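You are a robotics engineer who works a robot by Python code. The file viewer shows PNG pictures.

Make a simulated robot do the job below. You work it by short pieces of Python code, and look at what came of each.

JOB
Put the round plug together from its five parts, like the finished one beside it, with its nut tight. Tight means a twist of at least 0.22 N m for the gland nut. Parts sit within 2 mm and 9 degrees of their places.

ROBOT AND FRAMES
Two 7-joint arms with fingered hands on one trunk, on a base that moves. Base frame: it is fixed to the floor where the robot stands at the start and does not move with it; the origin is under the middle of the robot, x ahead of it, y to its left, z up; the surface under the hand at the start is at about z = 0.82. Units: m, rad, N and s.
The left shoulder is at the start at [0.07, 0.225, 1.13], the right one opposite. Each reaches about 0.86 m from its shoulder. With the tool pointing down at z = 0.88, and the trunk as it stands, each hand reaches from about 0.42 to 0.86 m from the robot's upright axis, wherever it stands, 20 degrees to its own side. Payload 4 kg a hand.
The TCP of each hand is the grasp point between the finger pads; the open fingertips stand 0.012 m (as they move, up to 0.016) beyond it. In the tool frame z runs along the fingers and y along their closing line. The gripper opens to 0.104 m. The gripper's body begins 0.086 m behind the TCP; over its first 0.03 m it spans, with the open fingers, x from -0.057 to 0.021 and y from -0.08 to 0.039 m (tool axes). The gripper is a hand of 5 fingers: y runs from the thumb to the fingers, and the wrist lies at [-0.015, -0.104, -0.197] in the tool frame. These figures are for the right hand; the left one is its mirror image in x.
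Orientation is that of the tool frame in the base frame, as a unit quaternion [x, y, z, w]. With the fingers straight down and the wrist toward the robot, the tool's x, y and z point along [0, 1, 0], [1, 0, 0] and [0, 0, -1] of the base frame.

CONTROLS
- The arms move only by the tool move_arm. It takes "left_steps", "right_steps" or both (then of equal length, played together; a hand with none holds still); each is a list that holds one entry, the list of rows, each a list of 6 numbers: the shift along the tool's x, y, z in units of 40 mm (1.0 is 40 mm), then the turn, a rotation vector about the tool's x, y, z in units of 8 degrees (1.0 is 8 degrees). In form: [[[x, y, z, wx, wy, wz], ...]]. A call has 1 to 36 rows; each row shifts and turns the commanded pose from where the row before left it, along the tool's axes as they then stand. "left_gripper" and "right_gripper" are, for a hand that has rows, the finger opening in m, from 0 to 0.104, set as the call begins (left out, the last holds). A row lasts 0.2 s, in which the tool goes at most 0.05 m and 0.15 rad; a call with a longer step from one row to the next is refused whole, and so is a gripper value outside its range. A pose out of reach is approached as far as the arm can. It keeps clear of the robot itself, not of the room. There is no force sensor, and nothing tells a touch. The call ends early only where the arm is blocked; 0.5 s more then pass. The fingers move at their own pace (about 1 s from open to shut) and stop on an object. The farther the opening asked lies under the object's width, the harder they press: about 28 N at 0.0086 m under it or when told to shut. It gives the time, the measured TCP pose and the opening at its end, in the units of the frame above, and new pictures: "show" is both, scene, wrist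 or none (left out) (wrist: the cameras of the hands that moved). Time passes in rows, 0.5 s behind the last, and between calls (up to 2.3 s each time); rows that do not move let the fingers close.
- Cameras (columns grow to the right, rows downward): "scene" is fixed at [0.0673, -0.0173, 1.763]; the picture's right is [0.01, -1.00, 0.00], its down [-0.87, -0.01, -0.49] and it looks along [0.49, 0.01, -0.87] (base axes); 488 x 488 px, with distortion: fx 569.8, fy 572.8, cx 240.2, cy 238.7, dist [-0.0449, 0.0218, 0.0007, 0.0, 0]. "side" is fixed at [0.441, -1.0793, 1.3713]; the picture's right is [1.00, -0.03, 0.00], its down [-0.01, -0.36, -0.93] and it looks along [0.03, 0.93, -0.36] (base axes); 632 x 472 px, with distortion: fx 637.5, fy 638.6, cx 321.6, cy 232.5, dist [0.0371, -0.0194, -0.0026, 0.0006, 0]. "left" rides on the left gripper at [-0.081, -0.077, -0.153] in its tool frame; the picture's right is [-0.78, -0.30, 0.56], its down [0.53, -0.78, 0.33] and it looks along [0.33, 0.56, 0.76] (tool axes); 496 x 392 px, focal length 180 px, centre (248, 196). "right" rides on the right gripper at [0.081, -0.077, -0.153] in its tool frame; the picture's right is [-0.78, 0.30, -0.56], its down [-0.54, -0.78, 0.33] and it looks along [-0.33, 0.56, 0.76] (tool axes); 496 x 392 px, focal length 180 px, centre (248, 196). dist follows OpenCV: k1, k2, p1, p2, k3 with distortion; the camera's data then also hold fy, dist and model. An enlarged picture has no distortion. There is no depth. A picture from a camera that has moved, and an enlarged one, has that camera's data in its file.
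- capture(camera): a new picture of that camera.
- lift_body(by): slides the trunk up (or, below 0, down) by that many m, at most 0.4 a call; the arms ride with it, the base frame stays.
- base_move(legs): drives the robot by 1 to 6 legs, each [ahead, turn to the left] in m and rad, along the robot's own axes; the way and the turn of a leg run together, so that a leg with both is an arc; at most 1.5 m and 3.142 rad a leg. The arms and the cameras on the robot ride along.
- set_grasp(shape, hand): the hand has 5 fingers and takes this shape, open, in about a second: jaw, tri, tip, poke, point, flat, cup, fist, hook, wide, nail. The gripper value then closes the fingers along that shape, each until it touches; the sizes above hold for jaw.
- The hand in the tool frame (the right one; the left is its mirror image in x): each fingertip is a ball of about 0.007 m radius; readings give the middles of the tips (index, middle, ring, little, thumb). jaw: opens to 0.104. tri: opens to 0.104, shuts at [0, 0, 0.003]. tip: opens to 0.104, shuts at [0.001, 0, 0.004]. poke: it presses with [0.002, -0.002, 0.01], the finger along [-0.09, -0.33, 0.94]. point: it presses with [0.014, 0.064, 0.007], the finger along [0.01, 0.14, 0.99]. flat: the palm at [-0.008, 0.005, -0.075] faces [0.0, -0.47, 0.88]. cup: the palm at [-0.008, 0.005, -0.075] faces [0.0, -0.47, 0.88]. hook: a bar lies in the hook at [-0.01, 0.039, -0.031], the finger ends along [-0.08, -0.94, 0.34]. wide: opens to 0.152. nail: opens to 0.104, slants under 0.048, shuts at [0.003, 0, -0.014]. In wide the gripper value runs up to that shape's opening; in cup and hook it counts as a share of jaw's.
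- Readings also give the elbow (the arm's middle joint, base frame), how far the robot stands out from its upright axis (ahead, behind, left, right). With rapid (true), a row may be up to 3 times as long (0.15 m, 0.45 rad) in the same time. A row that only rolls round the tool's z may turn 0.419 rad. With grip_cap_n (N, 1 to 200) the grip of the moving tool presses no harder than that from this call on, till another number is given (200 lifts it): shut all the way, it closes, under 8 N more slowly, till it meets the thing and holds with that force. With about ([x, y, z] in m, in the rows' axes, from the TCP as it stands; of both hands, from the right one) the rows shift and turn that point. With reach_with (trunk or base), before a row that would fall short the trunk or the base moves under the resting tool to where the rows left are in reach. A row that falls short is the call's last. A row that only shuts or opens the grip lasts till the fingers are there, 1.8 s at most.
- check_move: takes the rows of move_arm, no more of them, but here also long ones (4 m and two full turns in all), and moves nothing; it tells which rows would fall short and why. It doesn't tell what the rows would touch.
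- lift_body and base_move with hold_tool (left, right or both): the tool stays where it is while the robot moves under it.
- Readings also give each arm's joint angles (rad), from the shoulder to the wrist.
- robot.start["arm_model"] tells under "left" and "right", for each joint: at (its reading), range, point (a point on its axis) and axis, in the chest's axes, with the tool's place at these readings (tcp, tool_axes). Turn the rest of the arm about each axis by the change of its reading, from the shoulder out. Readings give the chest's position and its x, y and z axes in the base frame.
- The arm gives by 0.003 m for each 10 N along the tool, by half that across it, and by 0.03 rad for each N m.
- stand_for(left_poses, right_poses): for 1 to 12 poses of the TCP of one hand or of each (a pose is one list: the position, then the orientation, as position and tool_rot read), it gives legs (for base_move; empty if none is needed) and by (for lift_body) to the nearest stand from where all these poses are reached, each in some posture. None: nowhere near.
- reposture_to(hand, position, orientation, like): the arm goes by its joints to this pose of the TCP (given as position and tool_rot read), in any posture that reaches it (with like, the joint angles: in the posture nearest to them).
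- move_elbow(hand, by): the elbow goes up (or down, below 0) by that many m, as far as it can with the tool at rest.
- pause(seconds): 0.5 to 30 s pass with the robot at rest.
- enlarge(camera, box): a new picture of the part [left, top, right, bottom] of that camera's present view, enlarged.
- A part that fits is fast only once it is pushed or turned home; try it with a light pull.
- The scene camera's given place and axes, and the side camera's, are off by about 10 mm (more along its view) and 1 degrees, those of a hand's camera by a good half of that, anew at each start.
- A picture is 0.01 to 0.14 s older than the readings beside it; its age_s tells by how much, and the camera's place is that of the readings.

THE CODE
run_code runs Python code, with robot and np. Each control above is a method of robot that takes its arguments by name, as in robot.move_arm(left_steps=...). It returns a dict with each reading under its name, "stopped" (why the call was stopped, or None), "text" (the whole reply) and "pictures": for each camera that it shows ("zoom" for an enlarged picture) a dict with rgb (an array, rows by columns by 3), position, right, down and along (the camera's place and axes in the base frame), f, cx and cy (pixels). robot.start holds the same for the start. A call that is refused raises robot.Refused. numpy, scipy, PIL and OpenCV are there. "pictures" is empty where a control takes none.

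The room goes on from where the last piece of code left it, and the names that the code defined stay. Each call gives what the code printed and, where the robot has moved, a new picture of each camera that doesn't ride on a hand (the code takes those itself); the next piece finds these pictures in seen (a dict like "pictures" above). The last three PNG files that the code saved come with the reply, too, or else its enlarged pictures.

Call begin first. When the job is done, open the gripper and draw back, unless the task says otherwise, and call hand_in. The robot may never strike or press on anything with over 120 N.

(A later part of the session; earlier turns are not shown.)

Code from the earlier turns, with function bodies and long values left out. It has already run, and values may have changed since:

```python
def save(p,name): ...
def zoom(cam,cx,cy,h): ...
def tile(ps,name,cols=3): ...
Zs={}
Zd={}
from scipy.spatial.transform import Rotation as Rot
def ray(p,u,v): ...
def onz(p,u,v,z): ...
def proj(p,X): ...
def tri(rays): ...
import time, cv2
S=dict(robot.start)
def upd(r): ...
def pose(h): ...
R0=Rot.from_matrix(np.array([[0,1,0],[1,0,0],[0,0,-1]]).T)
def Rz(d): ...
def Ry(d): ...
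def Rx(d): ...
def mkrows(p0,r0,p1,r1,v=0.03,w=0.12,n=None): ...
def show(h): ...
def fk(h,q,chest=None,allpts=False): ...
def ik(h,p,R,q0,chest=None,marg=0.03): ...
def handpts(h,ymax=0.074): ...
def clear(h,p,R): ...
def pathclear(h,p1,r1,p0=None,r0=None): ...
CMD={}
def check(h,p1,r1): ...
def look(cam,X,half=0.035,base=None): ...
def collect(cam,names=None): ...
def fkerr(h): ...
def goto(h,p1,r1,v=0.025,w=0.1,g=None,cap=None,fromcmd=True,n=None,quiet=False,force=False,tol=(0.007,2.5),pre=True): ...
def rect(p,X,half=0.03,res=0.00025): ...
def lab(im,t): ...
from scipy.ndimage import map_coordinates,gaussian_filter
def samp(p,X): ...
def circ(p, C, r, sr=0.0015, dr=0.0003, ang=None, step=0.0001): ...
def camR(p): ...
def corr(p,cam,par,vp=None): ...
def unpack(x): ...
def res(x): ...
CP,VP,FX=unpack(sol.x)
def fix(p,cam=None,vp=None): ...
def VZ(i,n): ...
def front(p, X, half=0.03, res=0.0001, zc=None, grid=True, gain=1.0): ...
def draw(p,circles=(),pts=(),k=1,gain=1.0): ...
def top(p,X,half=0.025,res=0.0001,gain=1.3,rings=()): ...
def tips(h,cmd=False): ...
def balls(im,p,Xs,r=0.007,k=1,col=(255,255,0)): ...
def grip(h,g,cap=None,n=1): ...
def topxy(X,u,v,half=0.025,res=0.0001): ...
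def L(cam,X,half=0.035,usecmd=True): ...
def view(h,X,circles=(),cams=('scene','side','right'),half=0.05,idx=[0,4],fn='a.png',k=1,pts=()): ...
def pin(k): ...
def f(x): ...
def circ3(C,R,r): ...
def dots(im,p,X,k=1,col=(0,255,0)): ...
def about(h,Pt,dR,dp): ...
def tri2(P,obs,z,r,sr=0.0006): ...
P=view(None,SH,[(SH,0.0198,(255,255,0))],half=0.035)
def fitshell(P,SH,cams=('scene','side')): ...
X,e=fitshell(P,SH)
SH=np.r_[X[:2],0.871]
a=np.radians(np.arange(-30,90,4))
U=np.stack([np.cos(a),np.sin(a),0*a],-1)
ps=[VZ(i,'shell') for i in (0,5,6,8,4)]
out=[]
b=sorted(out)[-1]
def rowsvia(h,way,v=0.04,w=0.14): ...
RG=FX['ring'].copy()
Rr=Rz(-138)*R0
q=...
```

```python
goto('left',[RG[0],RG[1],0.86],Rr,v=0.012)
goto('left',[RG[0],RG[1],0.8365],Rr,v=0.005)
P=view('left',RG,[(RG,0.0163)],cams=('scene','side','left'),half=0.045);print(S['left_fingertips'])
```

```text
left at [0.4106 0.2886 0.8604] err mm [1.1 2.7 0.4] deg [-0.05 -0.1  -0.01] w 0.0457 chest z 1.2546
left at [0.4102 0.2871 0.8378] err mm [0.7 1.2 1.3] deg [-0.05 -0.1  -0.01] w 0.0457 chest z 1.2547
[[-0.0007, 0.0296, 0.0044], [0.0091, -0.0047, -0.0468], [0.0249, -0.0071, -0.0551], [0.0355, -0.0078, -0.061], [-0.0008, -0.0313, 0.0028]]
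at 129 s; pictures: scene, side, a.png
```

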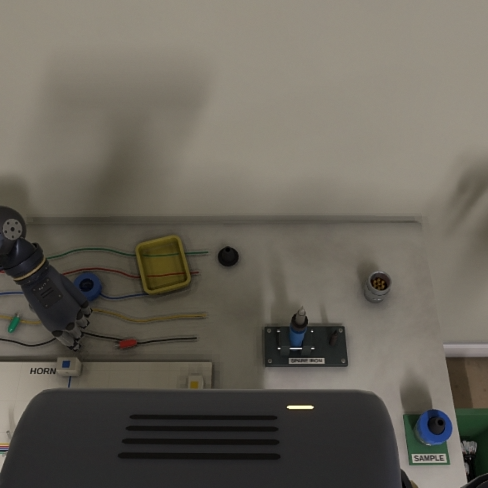

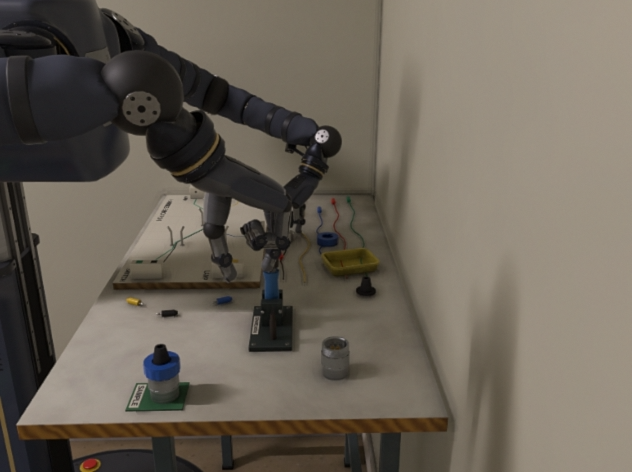

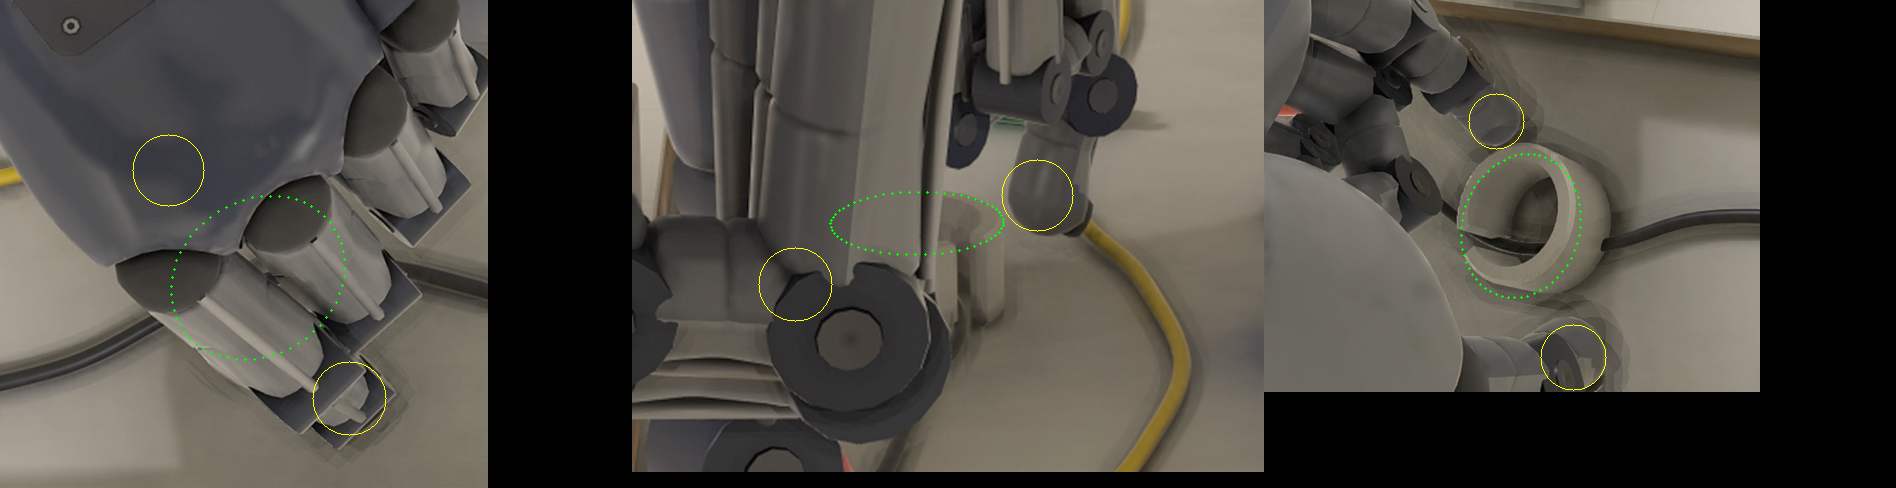

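```python
X,r,s=circ(P['left'],RG+[-0.001,-0.001,0],0.0163,0.0018,0.0);print(X,(X-RG)*1000)
goto('left',[RG[0]-0.001,RG[1]-0.0014,0.836],Rr,v=0.005)
grip('left',0.038,None,3)
grip('left',0.0,4,4)
grip('left',0.0,8,2)
P0=view(None,RG,[(RG,0.0163)],cams=('left',),half=0.035,fn='b.png')
goto('left',CMD['left'][0]+[0,0,0.02],Rr,v=0.005)
P=view(None,RG+[0,0,0.02],[(RG+[0,0,0.02],0.0163)],cams=('left',),half=0.035)
tile([P0['left'],P['left']],'a.png',2)
```

```text
[0.4073 0.2836 0.8367] [-2.2175 -2.2755  0.    ]
left at [0.4103 0.2863 0.8366] err mm [1.8 1.8 0.6] deg [-0.05 -0.1  -0.01] w 0.0457 chest z 1.2546
grip 0.0388 [[-0.0003, 0.0272, 0.0048], [0.0091, -0.0047, -0.0468], [-0.0003, -0.0279, 0.004]] pos-cmd [1.9 1.7 0.6]
grip 0.0272 [[-0.0002, 0.0215, 0.0038], [0.0088, -0.0046, -0.0538], [-0.0001, -0.0217, 0.0036]] pos-cmd [1.8 1.7 0.7]
grip 0.0263 [[-0.0004, 0.0201, 0.0036], [0.0077, -0.0025, -0.0568], [-0.0001, -0.0217, 0.0036]] pos-cmd [1.9 1.8 0.5]
left at [0.4091 0.2859 0.8571] err mm [0.6 1.4 1.1] deg [-0.09 -0.21 -0.01] w 0.026 chest z 1.2546
at 134 s; pictures: scene, side, b.png, a.png
```

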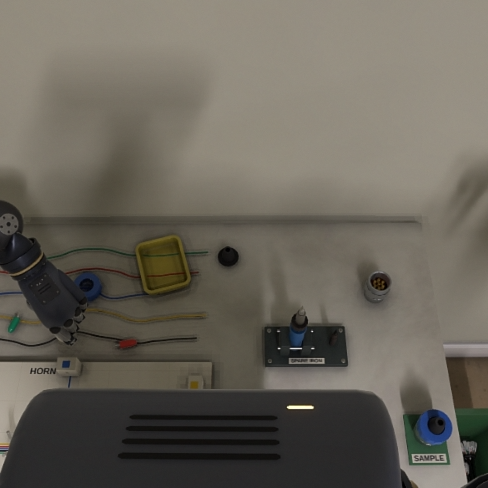

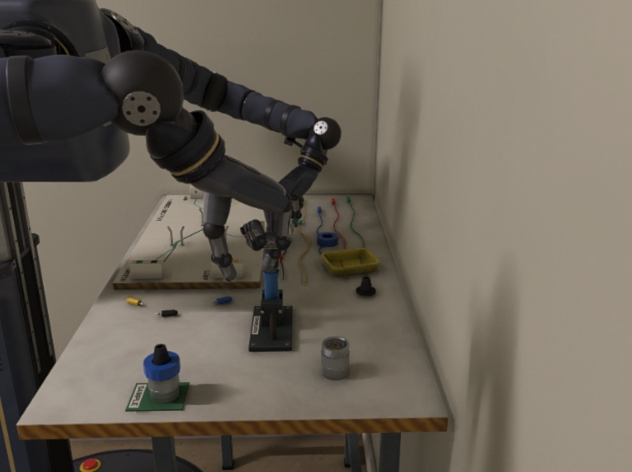

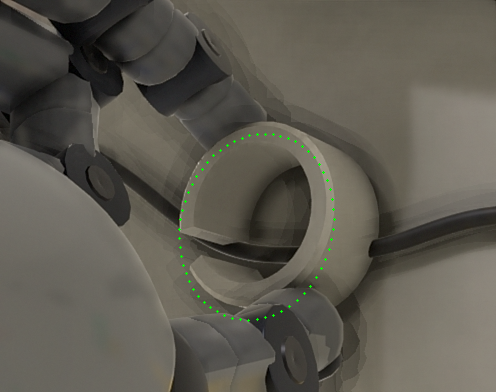

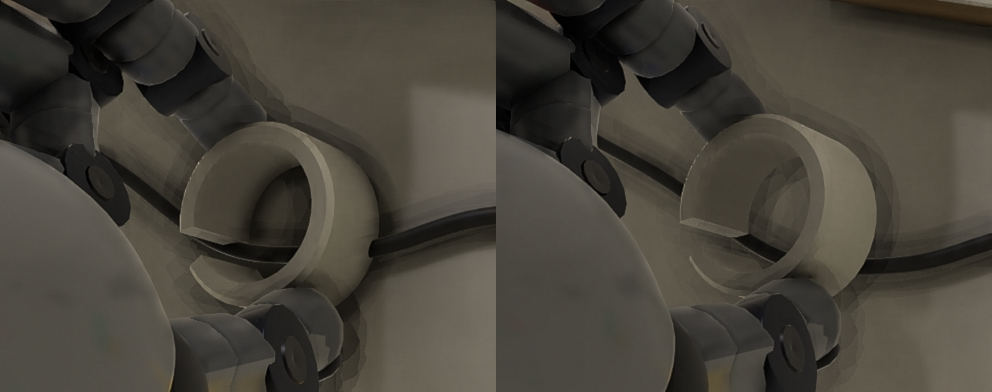

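```python
goto('left',[0.42,0.28,0.95],Rr,v=0.015)
goto('left',[0.50,0.1,1.0],Rz(-90)*R0,v=0.02,w=0.08)
goto('left',[0.505,-0.2,1.0],Rz(-80)*R0,v=0.02,w=0.08)
Rq=Rz(-68)*R0
goto('left',[SH[0],SH[1],0.94],Rq,v=0.015,w=0.08);show('left');print(S['left_elbow'])
```

```text
left at [0.4203 0.2808 0.9517] err mm [0.3 0.8 1.7] deg [-0.05 -0.1  -0.01] w 0.026 chest z 1.2546
left at [0.4989 0.0997 1.0016] err mm [-1.1 -0.3  1.6] deg [-0.11 -0.11 -0.11] w 0.026 chest z 1.255
left at [ 0.5043 -0.2006  0.9995] err mm [-0.7 -0.6 -0.5] deg [ 0.23  0.02 -0.36] w 0.026 chest z 1.2569
left at [ 0.4913 -0.2567  0.941 ] err mm [ 2.  -0.9  1. ] deg [ 0.04 -0.23 -0.44] w 0.0264 chest z 1.2495
left [ 0.4913 -0.2567  0.941 ] rot vs R0 [  0.2252  -0.0429 -68.4369] w 0.0264 q [1.276, -0.187, -1.543, 1.152, 1.155, -0.89, 0.19] t 143.9
[0.3758, 0.144, 1.1573]
at 144 s; pictures: scene, side
```

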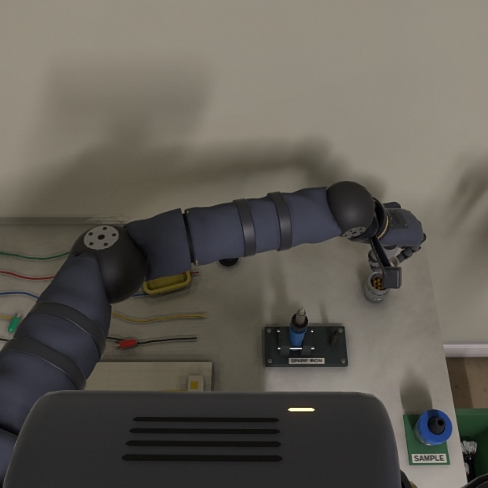

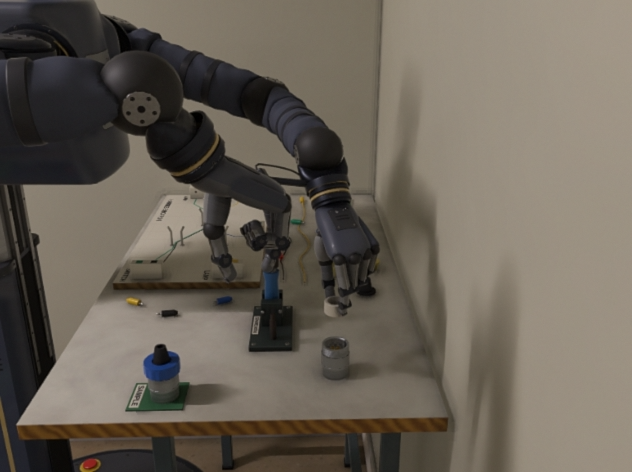

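```python
goto('left',[SH[0]-0.0005,SH[1],0.895],Rq,v=0.008)
C=np.array([SH[0],SH[1],0.895])
P=view(None,C-[0,0,0.015],[(C,0.0163),(C-[0,0,0.017],0.0163),(SH,0.0198,(255,255,0))],half=0.035,cams=('scene','side','left','right'))
ims=[draw(P[c],[(C,0.0163),(C-[0,0,0.017],0.0163),(SH,0.0198,(255,255,0))],gain=1.3) for c in P];tile(ims,'a.png',2)
```

```text
left at [ 0.4901 -0.2558  0.8949] err mm [ 1.3  0.  -0.1] deg [-0.07 -0.25 -0.55] w 0.0264 chest z 1.2506
at 146 s; pictures: scene, side, a.png
```

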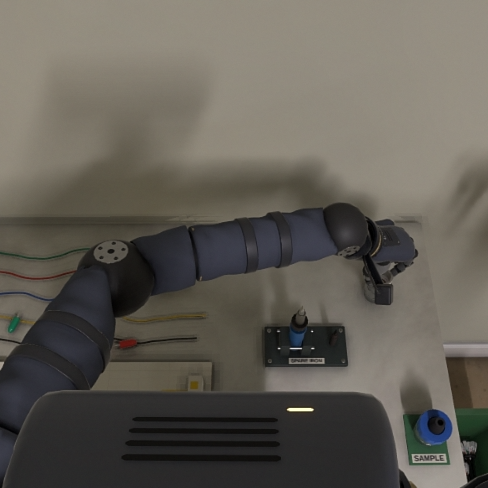

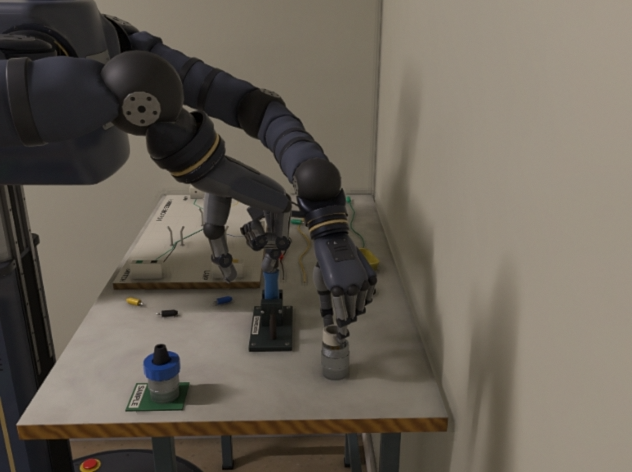

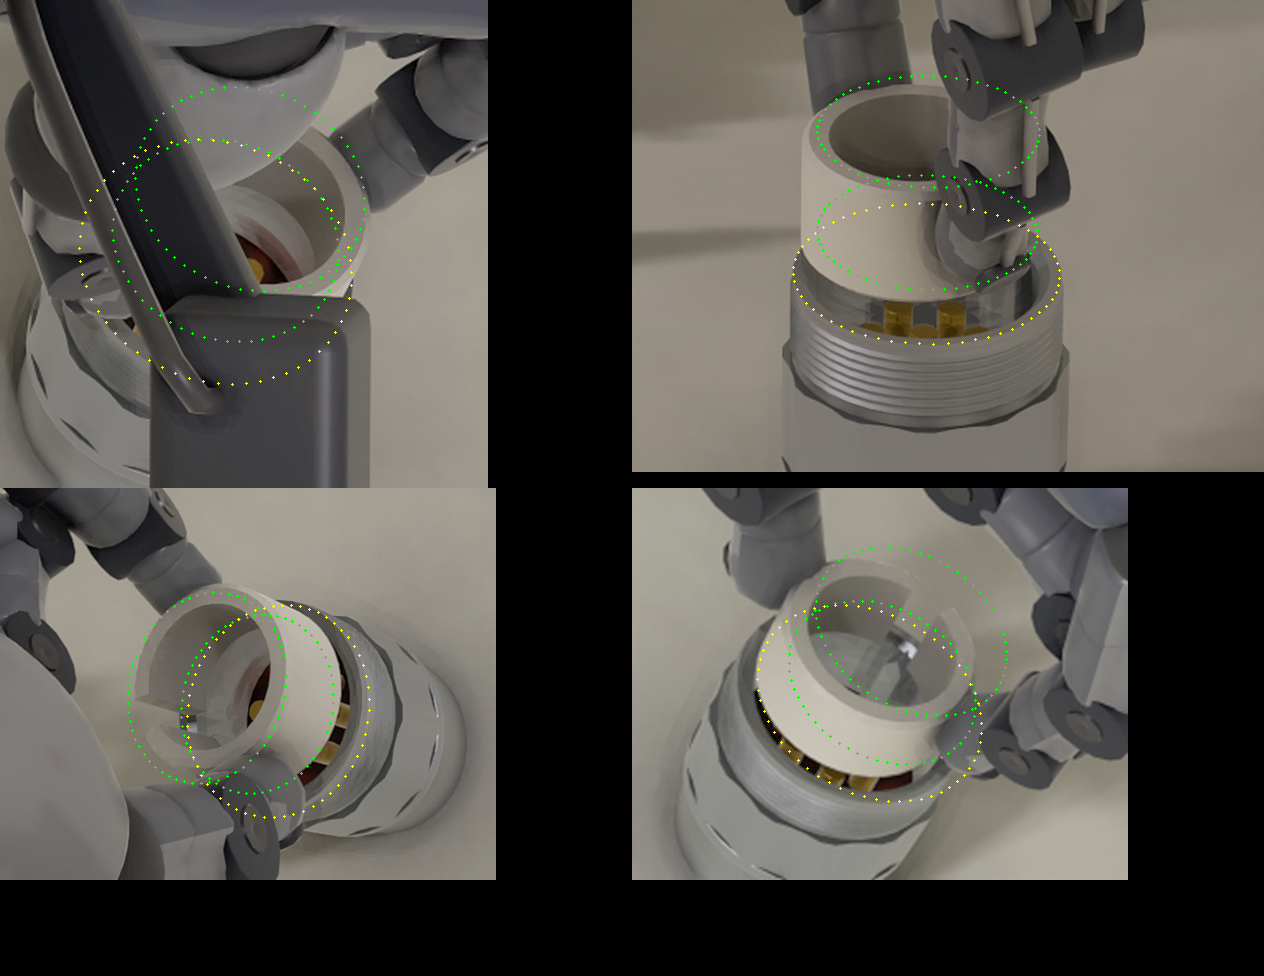

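```python
from scipy.optimize import minimize
def edges(p,C,R,model):
    # model: ('c',z,r,mode) circle, mode all/near/far ; ('s',z0,r0,z1,r1) silhouette ; ('l',P0,P1) line
    d=R.inv().apply(p['position']-C);az=np.arctan2(d[1],d[0]);X=[];T=[]
    for m in model:
        if m[0]=='c':
            a={'all':np.radians(np.arange(0,360,6.)),'near':az+np.radians(np.arange(-78,79,6.)),'far':az+np.pi+np.radians(np.arange(-78,79,6.))}[m[3]]
            X.append(np.stack([m[2]*np.cos(a),m[2]*np.sin(a),m[1]+0*a],-1));T.append(np.stack([-np.sin(a),np.cos(a),0*a],-1))
        elif m[0]=='s':
            t=np.linspace(0.1,0.9,max(3,int(abs(m[3]-m[1])/0.0015)))
            sl=(m[4]-m[2])/(m[3]-m[1]);rho=np.hypot(d[0],d[1]);da=np.arccos(np.clip((m[2]+sl*(d[2]-m[1]))/rho,-1,1))
            for sg in(-1,1):
                a=az+sg*da;r=m[2]+(m[4]-m[2])*t
                X.append(np.stack([r*np.cos(a),r*np.sin(a),m[1]+(m[3]-m[1])*t],-1));T.append(np.tile([sl*np.cos(a),sl*np.sin(a),1.],(len(t),1)))
        else:
            t=np.linspace(0.1,0.9,8)[:,None];X.append(np.array(m[1])*(1-t)+np.array(m[2])*t);T.append(np.tile(np.array(m[2])-m[1],(8,1)))
    X=np.concatenate(X);T=np.concatenate(T);T=T/np.linalg.norm(T,axis=1,keepdims=True)
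    uv=proj(p,C+R.apply(X));t=proj(p,C+R.apply(X+T*1e-4))-uv;t/=np.linalg.norm(t,axis=1,keepdims=True)+1e-12
    return uv,np.stack([-t[:,1],t[:,0]],-1)
def escore(p,uv,n,sig):
    k='g%g'%sig
    if k not in p:
        im=np.log(p['rgb'].astype(float)+15)*100
        p[k]=[(gaussian_filter(im[...,c],sig,order=(0,1))*sig,gaussian_filter(im[...,c],sig,order=(1,0))*sig) for c in range(3)]
    co=[uv[:,1]-.5,uv[:,0]-.5]
    g=np.array([map_coordinates(gx,co,order=1)*n[:,0]+map_coordinates(gy,co,order=1)*n[:,1] for gx,gy in p[k]])
    return np.sqrt(np.linalg.norm(g,axis=0)+0.5).sum()
def fitbody(P,model,C0,R0_,free=(0,1,2,3,4),sigs=(4,2,1.2),cams=None):
    x=np.zeros(6);free=list(free);cams=cams or list(P)
    def pr(y):
        z=x.copy();z[free]=y;return C0+z[:3]/1000,Rot.from_rotvec(np.radians(z[3:]*2))*R0_
    for sg in sigs:
        def f(y):
            C,R=pr(y);return -sum(escore(P[c],*edges(P[c],C,R,model),sg) for c in cams)
        y0=x[free];s=minimize(f,y0,method='Nelder-Mead',options=dict(xatol=0.01,fatol=1e-2,maxfev=800,initial_simplex=y0+np.vstack([np.zeros(len(free)),np.eye(len(free))*0.15*sg])));x[free]=s.x
    return pr(x[free])
def over(P,bodies,fn='a.png',cols=2,k=1,gain=1.3):
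    ims=[]
    for c in P:
        im=draw(P[c],gain=gain,k=k)
        for (model,C,R),col in zip(bodies,[(255,255,0),(0,255,0),(255,0,255),(0,255,255)]):
            for u,v in edges(P[c],C,R,model)[0]*k-0.5: cv2.circle(im,(int(round(u)),int(round(v))),1,col,-1)
        ims.append(im)
    tile(ims,fn,cols)
I3=Rot.identity()
MSHELL=[('c',0,0.0198,'near'),('s',0,0.02,-0.012,0.02),('s',-0.013,0.021,-0.033,0.021),('s',-0.036,0.0195,-0.0515,0.0195),('c',-0.0515,0.0195,'near')]
MRING=[('c',0,0.0163,'all'),('c',0,0.0126,'all'),('c',-0.0172,0.0163,'near'),('s',0,0.0163,-0.0172,0.0163)]
def anchor(P,model,C,R=None,cams=('left','right'),rng=0.003):
    # shift a hand camera so that a body of known pose fits
    R=R or I3
    for c in cams:
        if c not in P: continue
        p=P[c];d=C-p['position'];d/=np.linalg.norm(d);e1=np.cross(d,[0,0,1]);e1/=np.linalg.norm(e1);e2=np.cross(d,e1)
        f=lambda y,sg:-escore(p,*edges(p,C+(e1*y[0]+e2*y[1])/1000,R,model),sg)
        g=np.arange(-rng*1000,rng*1000+.01,0.5);y=min(((a,b) for a in g for b in g),key=lambda y:f(y,2))
        y=minimize(f,np.array(y),args=(1.2,),method='Nelder-Mead',options=dict(xatol=0.01,initial_simplex=np.array(y)+np.array([[0,0],[.2,0],[0,.2]]))).x
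        p['position']=p['position']-(e1*y[0]+e2*y[1])/1000;print(c,'anchor',y.round(2))
anchor(P,MSHELL,SH)
Cr,Rr_=fitbody(P,MRING,np.array([SH[0]-0.0022,SH[1]-0.0005,0.8945]),I3)
print((Cr-SH)*1000,Rr_.as_rotvec(degrees=True))
over(P,[(MSHELL,SH,I3),(MRING,Cr,Rr_)])
tile([top(P[c],Cr,gain=1.0,rings=[0.0163]) for c in ('left','right')],'b.png',2)
```

```text
left anchor [ 0.54 -1.39]
right anchor [-2.92 -2.26]
[-2.0747 -0.7984 23.1799] [0.8248 1.9876 0.    ]
at 146 s; pictures: a.png, b.png
```

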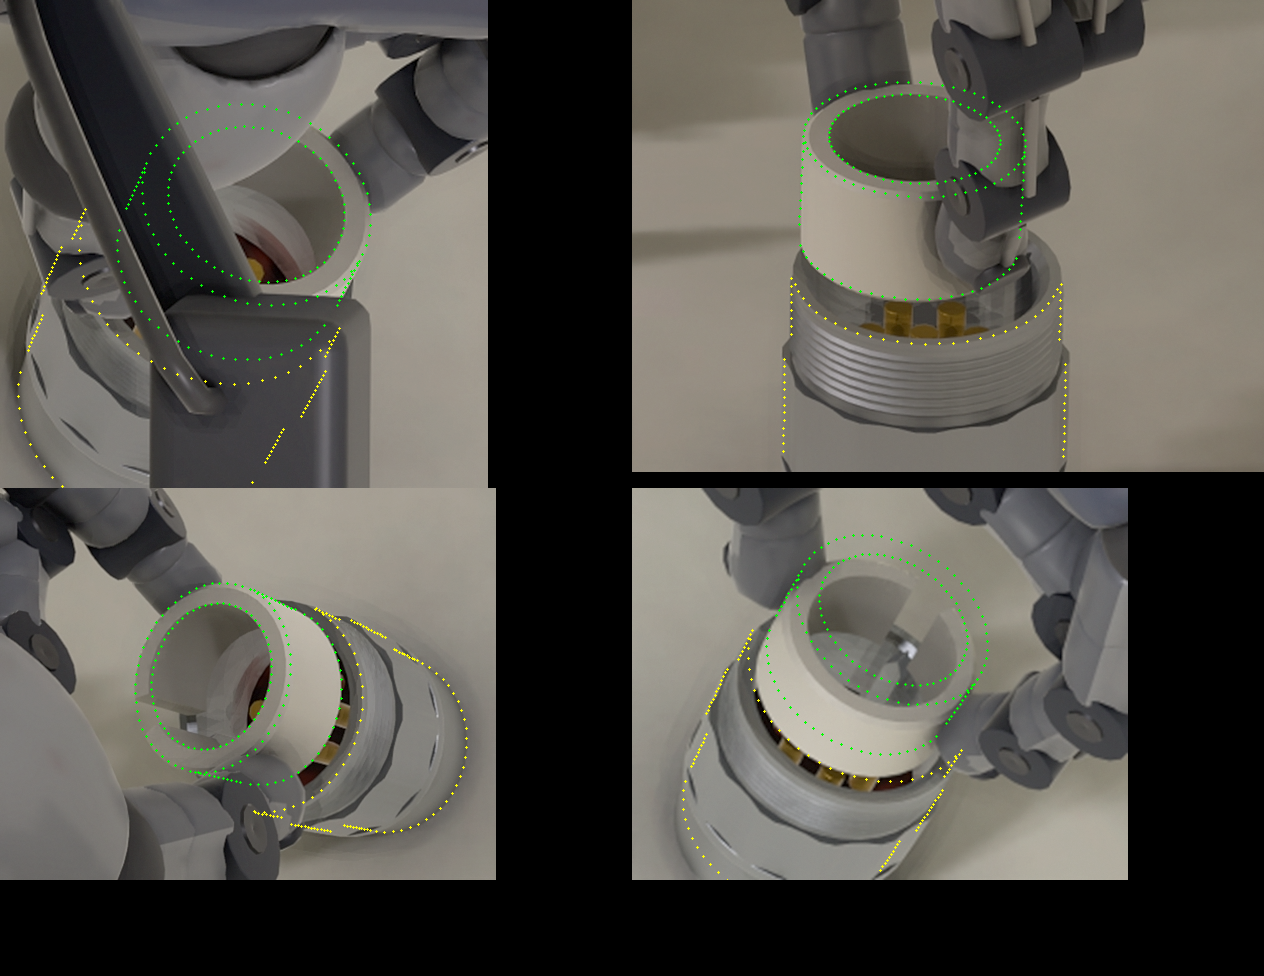

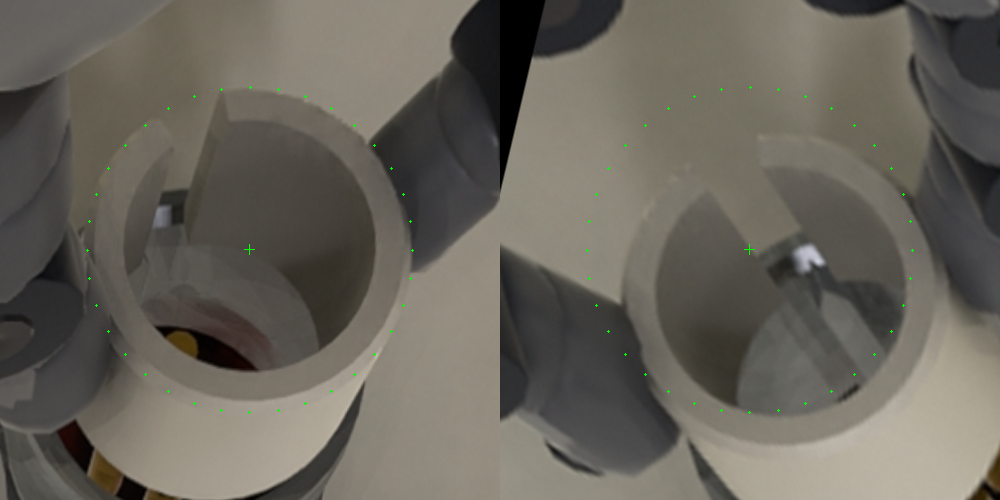

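```python
p1,R1=about('left',Cr,Ry(-1.5)*Rx(-0.5),[0.0021,0.0007,-0.005])
goto('left',p1,R1,v=0.002)
MRING=[('c',0,0.0158,'all'),('c',0,0.0126,'all'),('c',-0.0168,0.0163,'near'),('s',-0.001,0.0163,-0.0168,0.0163)]
def meas(model,C0,cams,Xl,anch=MSHELL,half=0.04,free=(0,1,2,3,4),fn='a.png',usecmd=True):
    P={c:L(c,Xl,half,usecmd) for c in cams};P={c:p for c,p in P.items() if p is not None}
    anchor(P,anch,SH)
    C,R=fitbody(P,model,np.array(C0),I3,free)
    print('rel shell top mm',((C-SH)*1000).round(2),'tilt',R.as_rotvec(degrees=True).round(2))
    over(P,[(anch,SH,I3),(model,C,R)],fn,len(P));return P,C,R
P,Cr,Rr_=meas(MRING,[SH[0],SH[1],0.8892],('scene','side','left'),SH)
```

```text
left at [ 0.4911 -0.2555  0.891 ] err mm [ 0.3 -0.4  1. ] deg [ 0.2   0.04 -0.2 ] w 0.0263 chest z 1.2506
left anchor [ 0.43 -3.31]
rel shell top mm [-0.63  1.05 18.83] tilt [-0.41  7.29  0.  ]
at 147 s; pictures: scene, side, a.png
```

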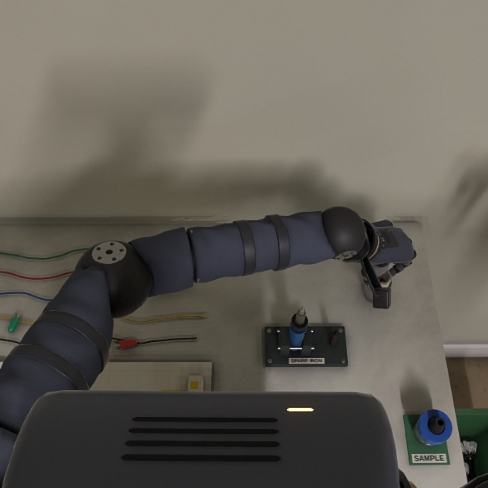

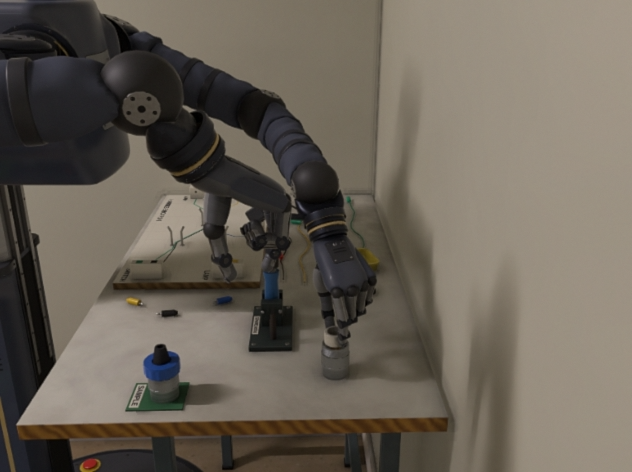

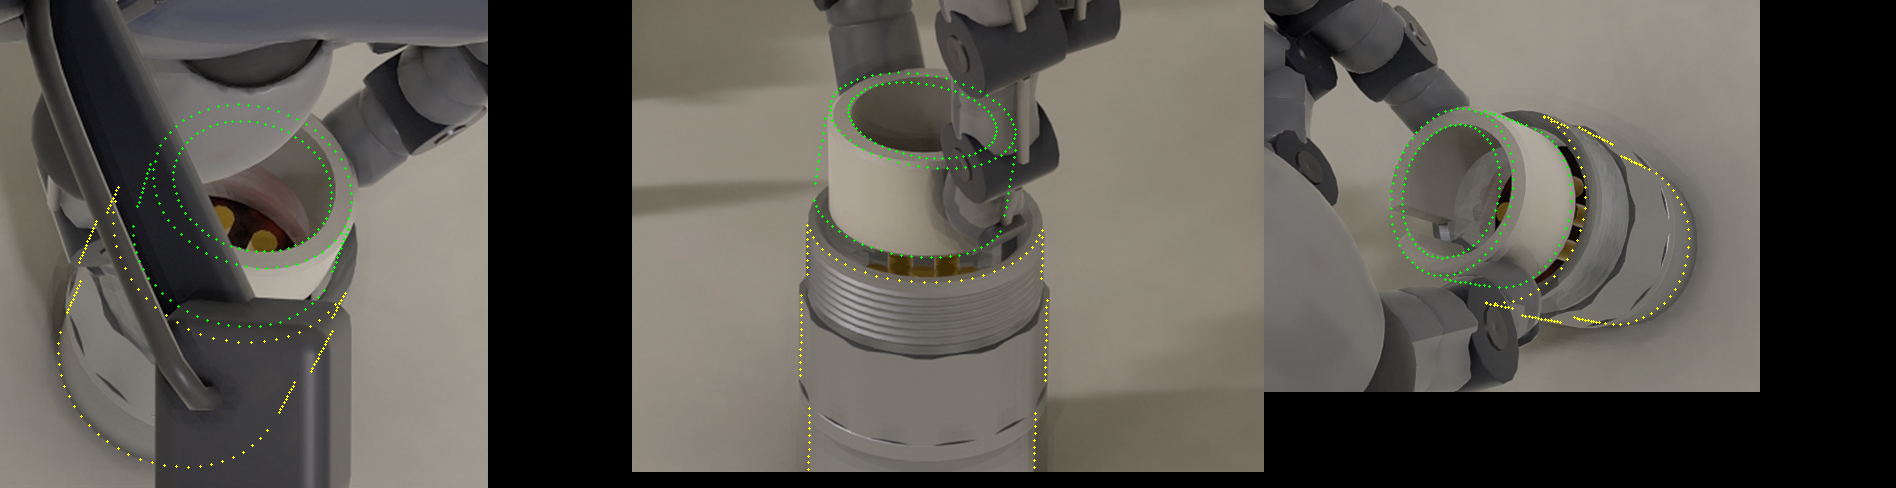

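```python
Cr,Rr_=fitbody(P,MRING,np.array([SH[0],SH[1],0.8897]),I3,free=(0,1,2),cams=['scene','side'],sigs=(2,1.2))
print((Cr-SH)*1000)
Cr,Rr_=fitbody(P,MRING,Cr,I3,cams=['scene','side'],sigs=(1.2,))
print((Cr-SH)*1000,Rr_.as_rotvec(degrees=True))
P['left']=L('left',SH,0.04)
anchor(P,MRING,Cr,Rr_,rng=0.002)
over(P,[(MSHELL,SH,I3),(MRING,Cr,Rr_)],cols=3)
```

```text
[-0.2763  0.5735 20.038 ]
[-0.2933  0.6146 20.0836] [-0.7096 -0.0435  0.    ]
left anchor [ 0.61 -1.09]
at 147 s; pictures: a.png
```

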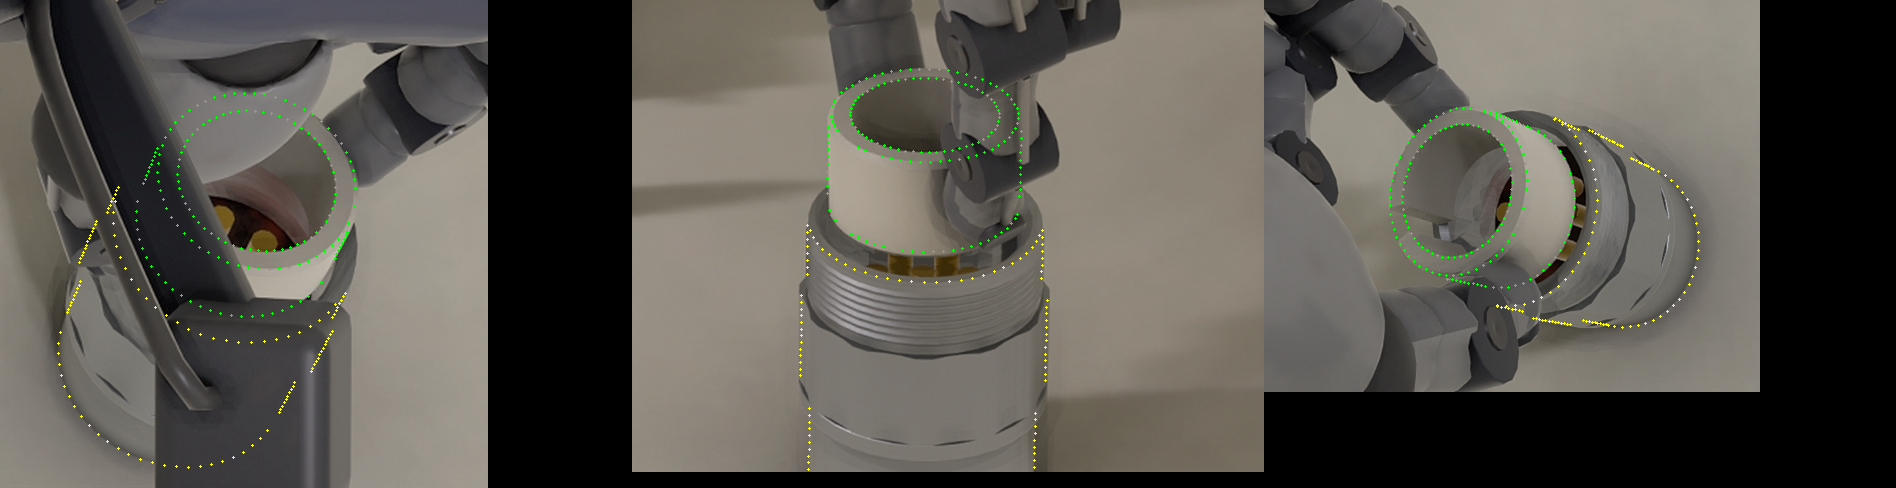

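```python
goto('left',CMD['left'][0]+[0.0002,-0.0005,-0.001],R1,v=0.002)
goto('left',CMD['left'][0]+[0,0,-0.008],R1,v=0.001)
P={c:L(c,SH,0.04) for c in ('scene','side','left')}
Cr,Rr_=fitbody(P,MRING[:2],np.array([SH[0],SH[1],0.882]),I3,cams=['scene','side'],sigs=(2,1.2))
print((Cr-SH)*1000,Rr_.as_rotvec(degrees=True))
anchor(P,MRING[:2],Cr,Rr_,rng=0.002)
over(P,[(MSHELL,SH,I3),(MRING[:2],Cr,Rr_)],cols=3)
```

```text
left at [ 0.4911 -0.2546  0.889 ] err mm [ 0.1  1.  -0. ] deg [ 0.09  0.02 -0.2 ] w 0.0263 chest z 1.2505
left at [ 0.4914 -0.2555  0.8823] err mm [0.4 0.1 1.3] deg [-0.14 -0.02 -0.09] w 0.0266 chest z 1.2506
[-0.5281  0.3815 11.4921] [-0.6557 -1.4194  0.    ]
left anchor [ 0.53 -1.41]
at 149 s; pictures: scene, side, a.png
```

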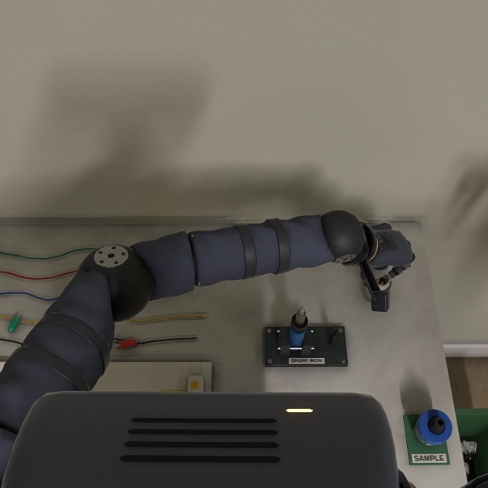

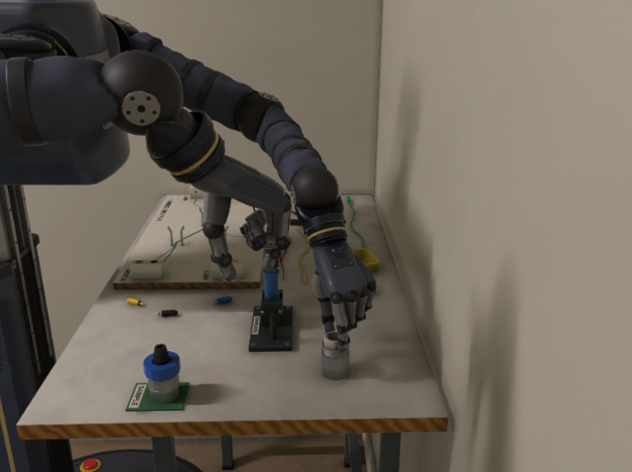

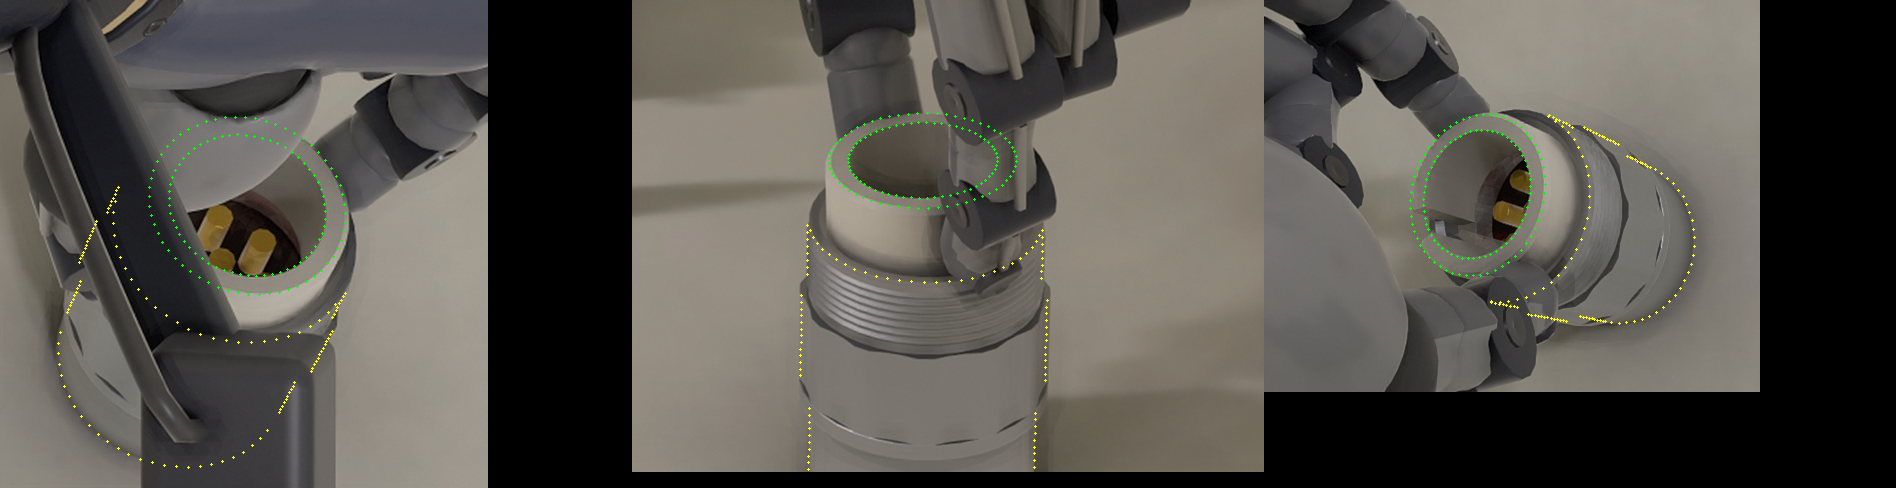

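```python
goto('left',CMD['left'][0]+[0.0002,-0.0001,-0.0007],R1,v=0.001)
grip('left',0.045,None,4)
goto('left',CMD['left'][0]+[0,0,0.04],R1,v=0.008)
goto('left',[0.505,-0.2,1.0],Rz(-80)*R0,v=0.02,w=0.08)
goto('left',[0.51,0.0,1.0],Rz(-90)*R0,v=0.025,w=0.08)
P={c:L(c,SH,0.035,False) for c in ('scene','side','right')}
X,e=fitshell(P,SH);print(X,e)
Cr,Rr_=fitbody(P,MRING[:2],np.array([SH[0],SH[1],0.8685]),I3,cams=['scene','side'],sigs=(2,1.2))
print((Cr-SH)*1000,Rr_.as_rotvec(degrees=True))
over(P,[(MSHELL,SH,I3),(MRING[1:2],Cr,Rr_)],cols=3)
```

```text
left at [ 0.4914 -0.2553  0.8822] err mm [0.2 0.4 1.9] deg [-0.11 -0.14 -0.09] w 0.0266 chest z 1.2506
grip 0.0456 [[0.0004, 0.0285, 0.0035], [0.0077, -0.0038, -0.0467], [0.0, -0.0311, 0.0037]] pos-cmd [ 0.2  1.6 -0.6]
left at [ 0.4909 -0.2553  0.9214] err mm [-0.3  0.4  1.1] deg [-0.02 -0.   -0.32] w 0.0456 chest z 1.2505
left at [ 0.503 -0.197  1.001] err mm [-2.  3.  1.] deg [ 0.13 -0.22 -0.02] w 0.0456 chest z 1.2505
left at [0.509  0.002  0.9978] err mm [-1.   2.  -2.2] deg [-0.23 -0.23  0.11] w 0.0456 chest z 1.2479
[ 0.4896 -0.2554  0.8696] [np.float64(9.143901822986341e-05), np.float64(9.14390182297869e-05)]
[ 0.7473 -0.3055 -2.2233] [-0.4038  1.4441  0.    ]
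at 157 s; pictures: scene, side, a.png
```

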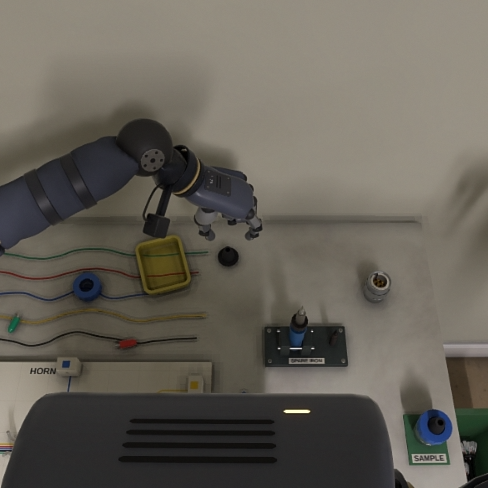

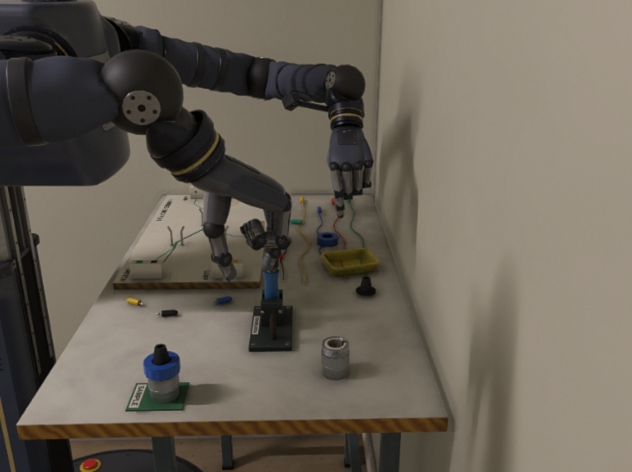

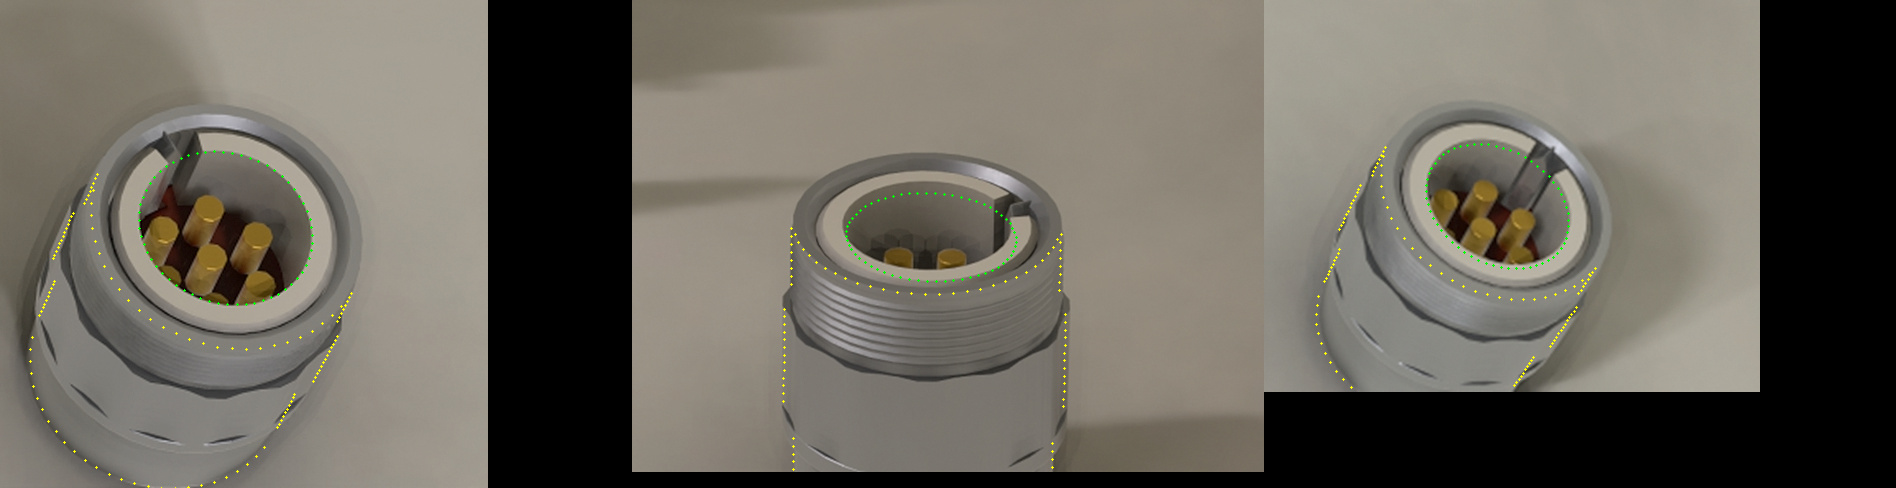

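```python
SH=np.r_[X[:2],0.871]
M1=[('c',0,0.0126,'all'),('c',0,0.0157,'all')]
best=[]
for z in (0.869,0.870,0.8705):
    C,R=fitbody(P,M1,np.array([SH[0],SH[1],z]),I3,cams=['scene','side'],sigs=(1.2,),free=(0,1,2));best.append((sum(escore(P[c],*edges(P[c],C,R,M1),1.2) for c in ['scene','side']),C))
print(best);Cr=max(best,key=lambda b:b[0])[1]
P2={c:L(c,SH,0.022) for c in ('scene','side')}
over(P2,[(M1,Cr,I3),([('c',-0.0172,0.0126,'far'),('c',-0.0185,0.0126,'far')],Cr,I3)],cols=2,k=2,gain=1.6)
# ring as it stood on the bench
p=fix(Zd['ring'],'side');p2=fix(Zs['ring'],'scene')
over({'a':p,'b':p2},[([('c',0,0.0126,'all'),('c',-0.0172,0.0163,'near')],FX['ring'],I3)],'b.png',2,k=2)
```

```text
[(np.float64(993.3424105084749), array([ 0.4901, -0.2561,  0.8687])), (np.float64(1288.5820232304427), array([ 0.4893, -0.2556,  0.8705])), (np.float64(1288.5814921262217), array([ 0.4893, -0.2556,  0.8705]))]
at 157 s; pictures: none, as the robot has not moved
```

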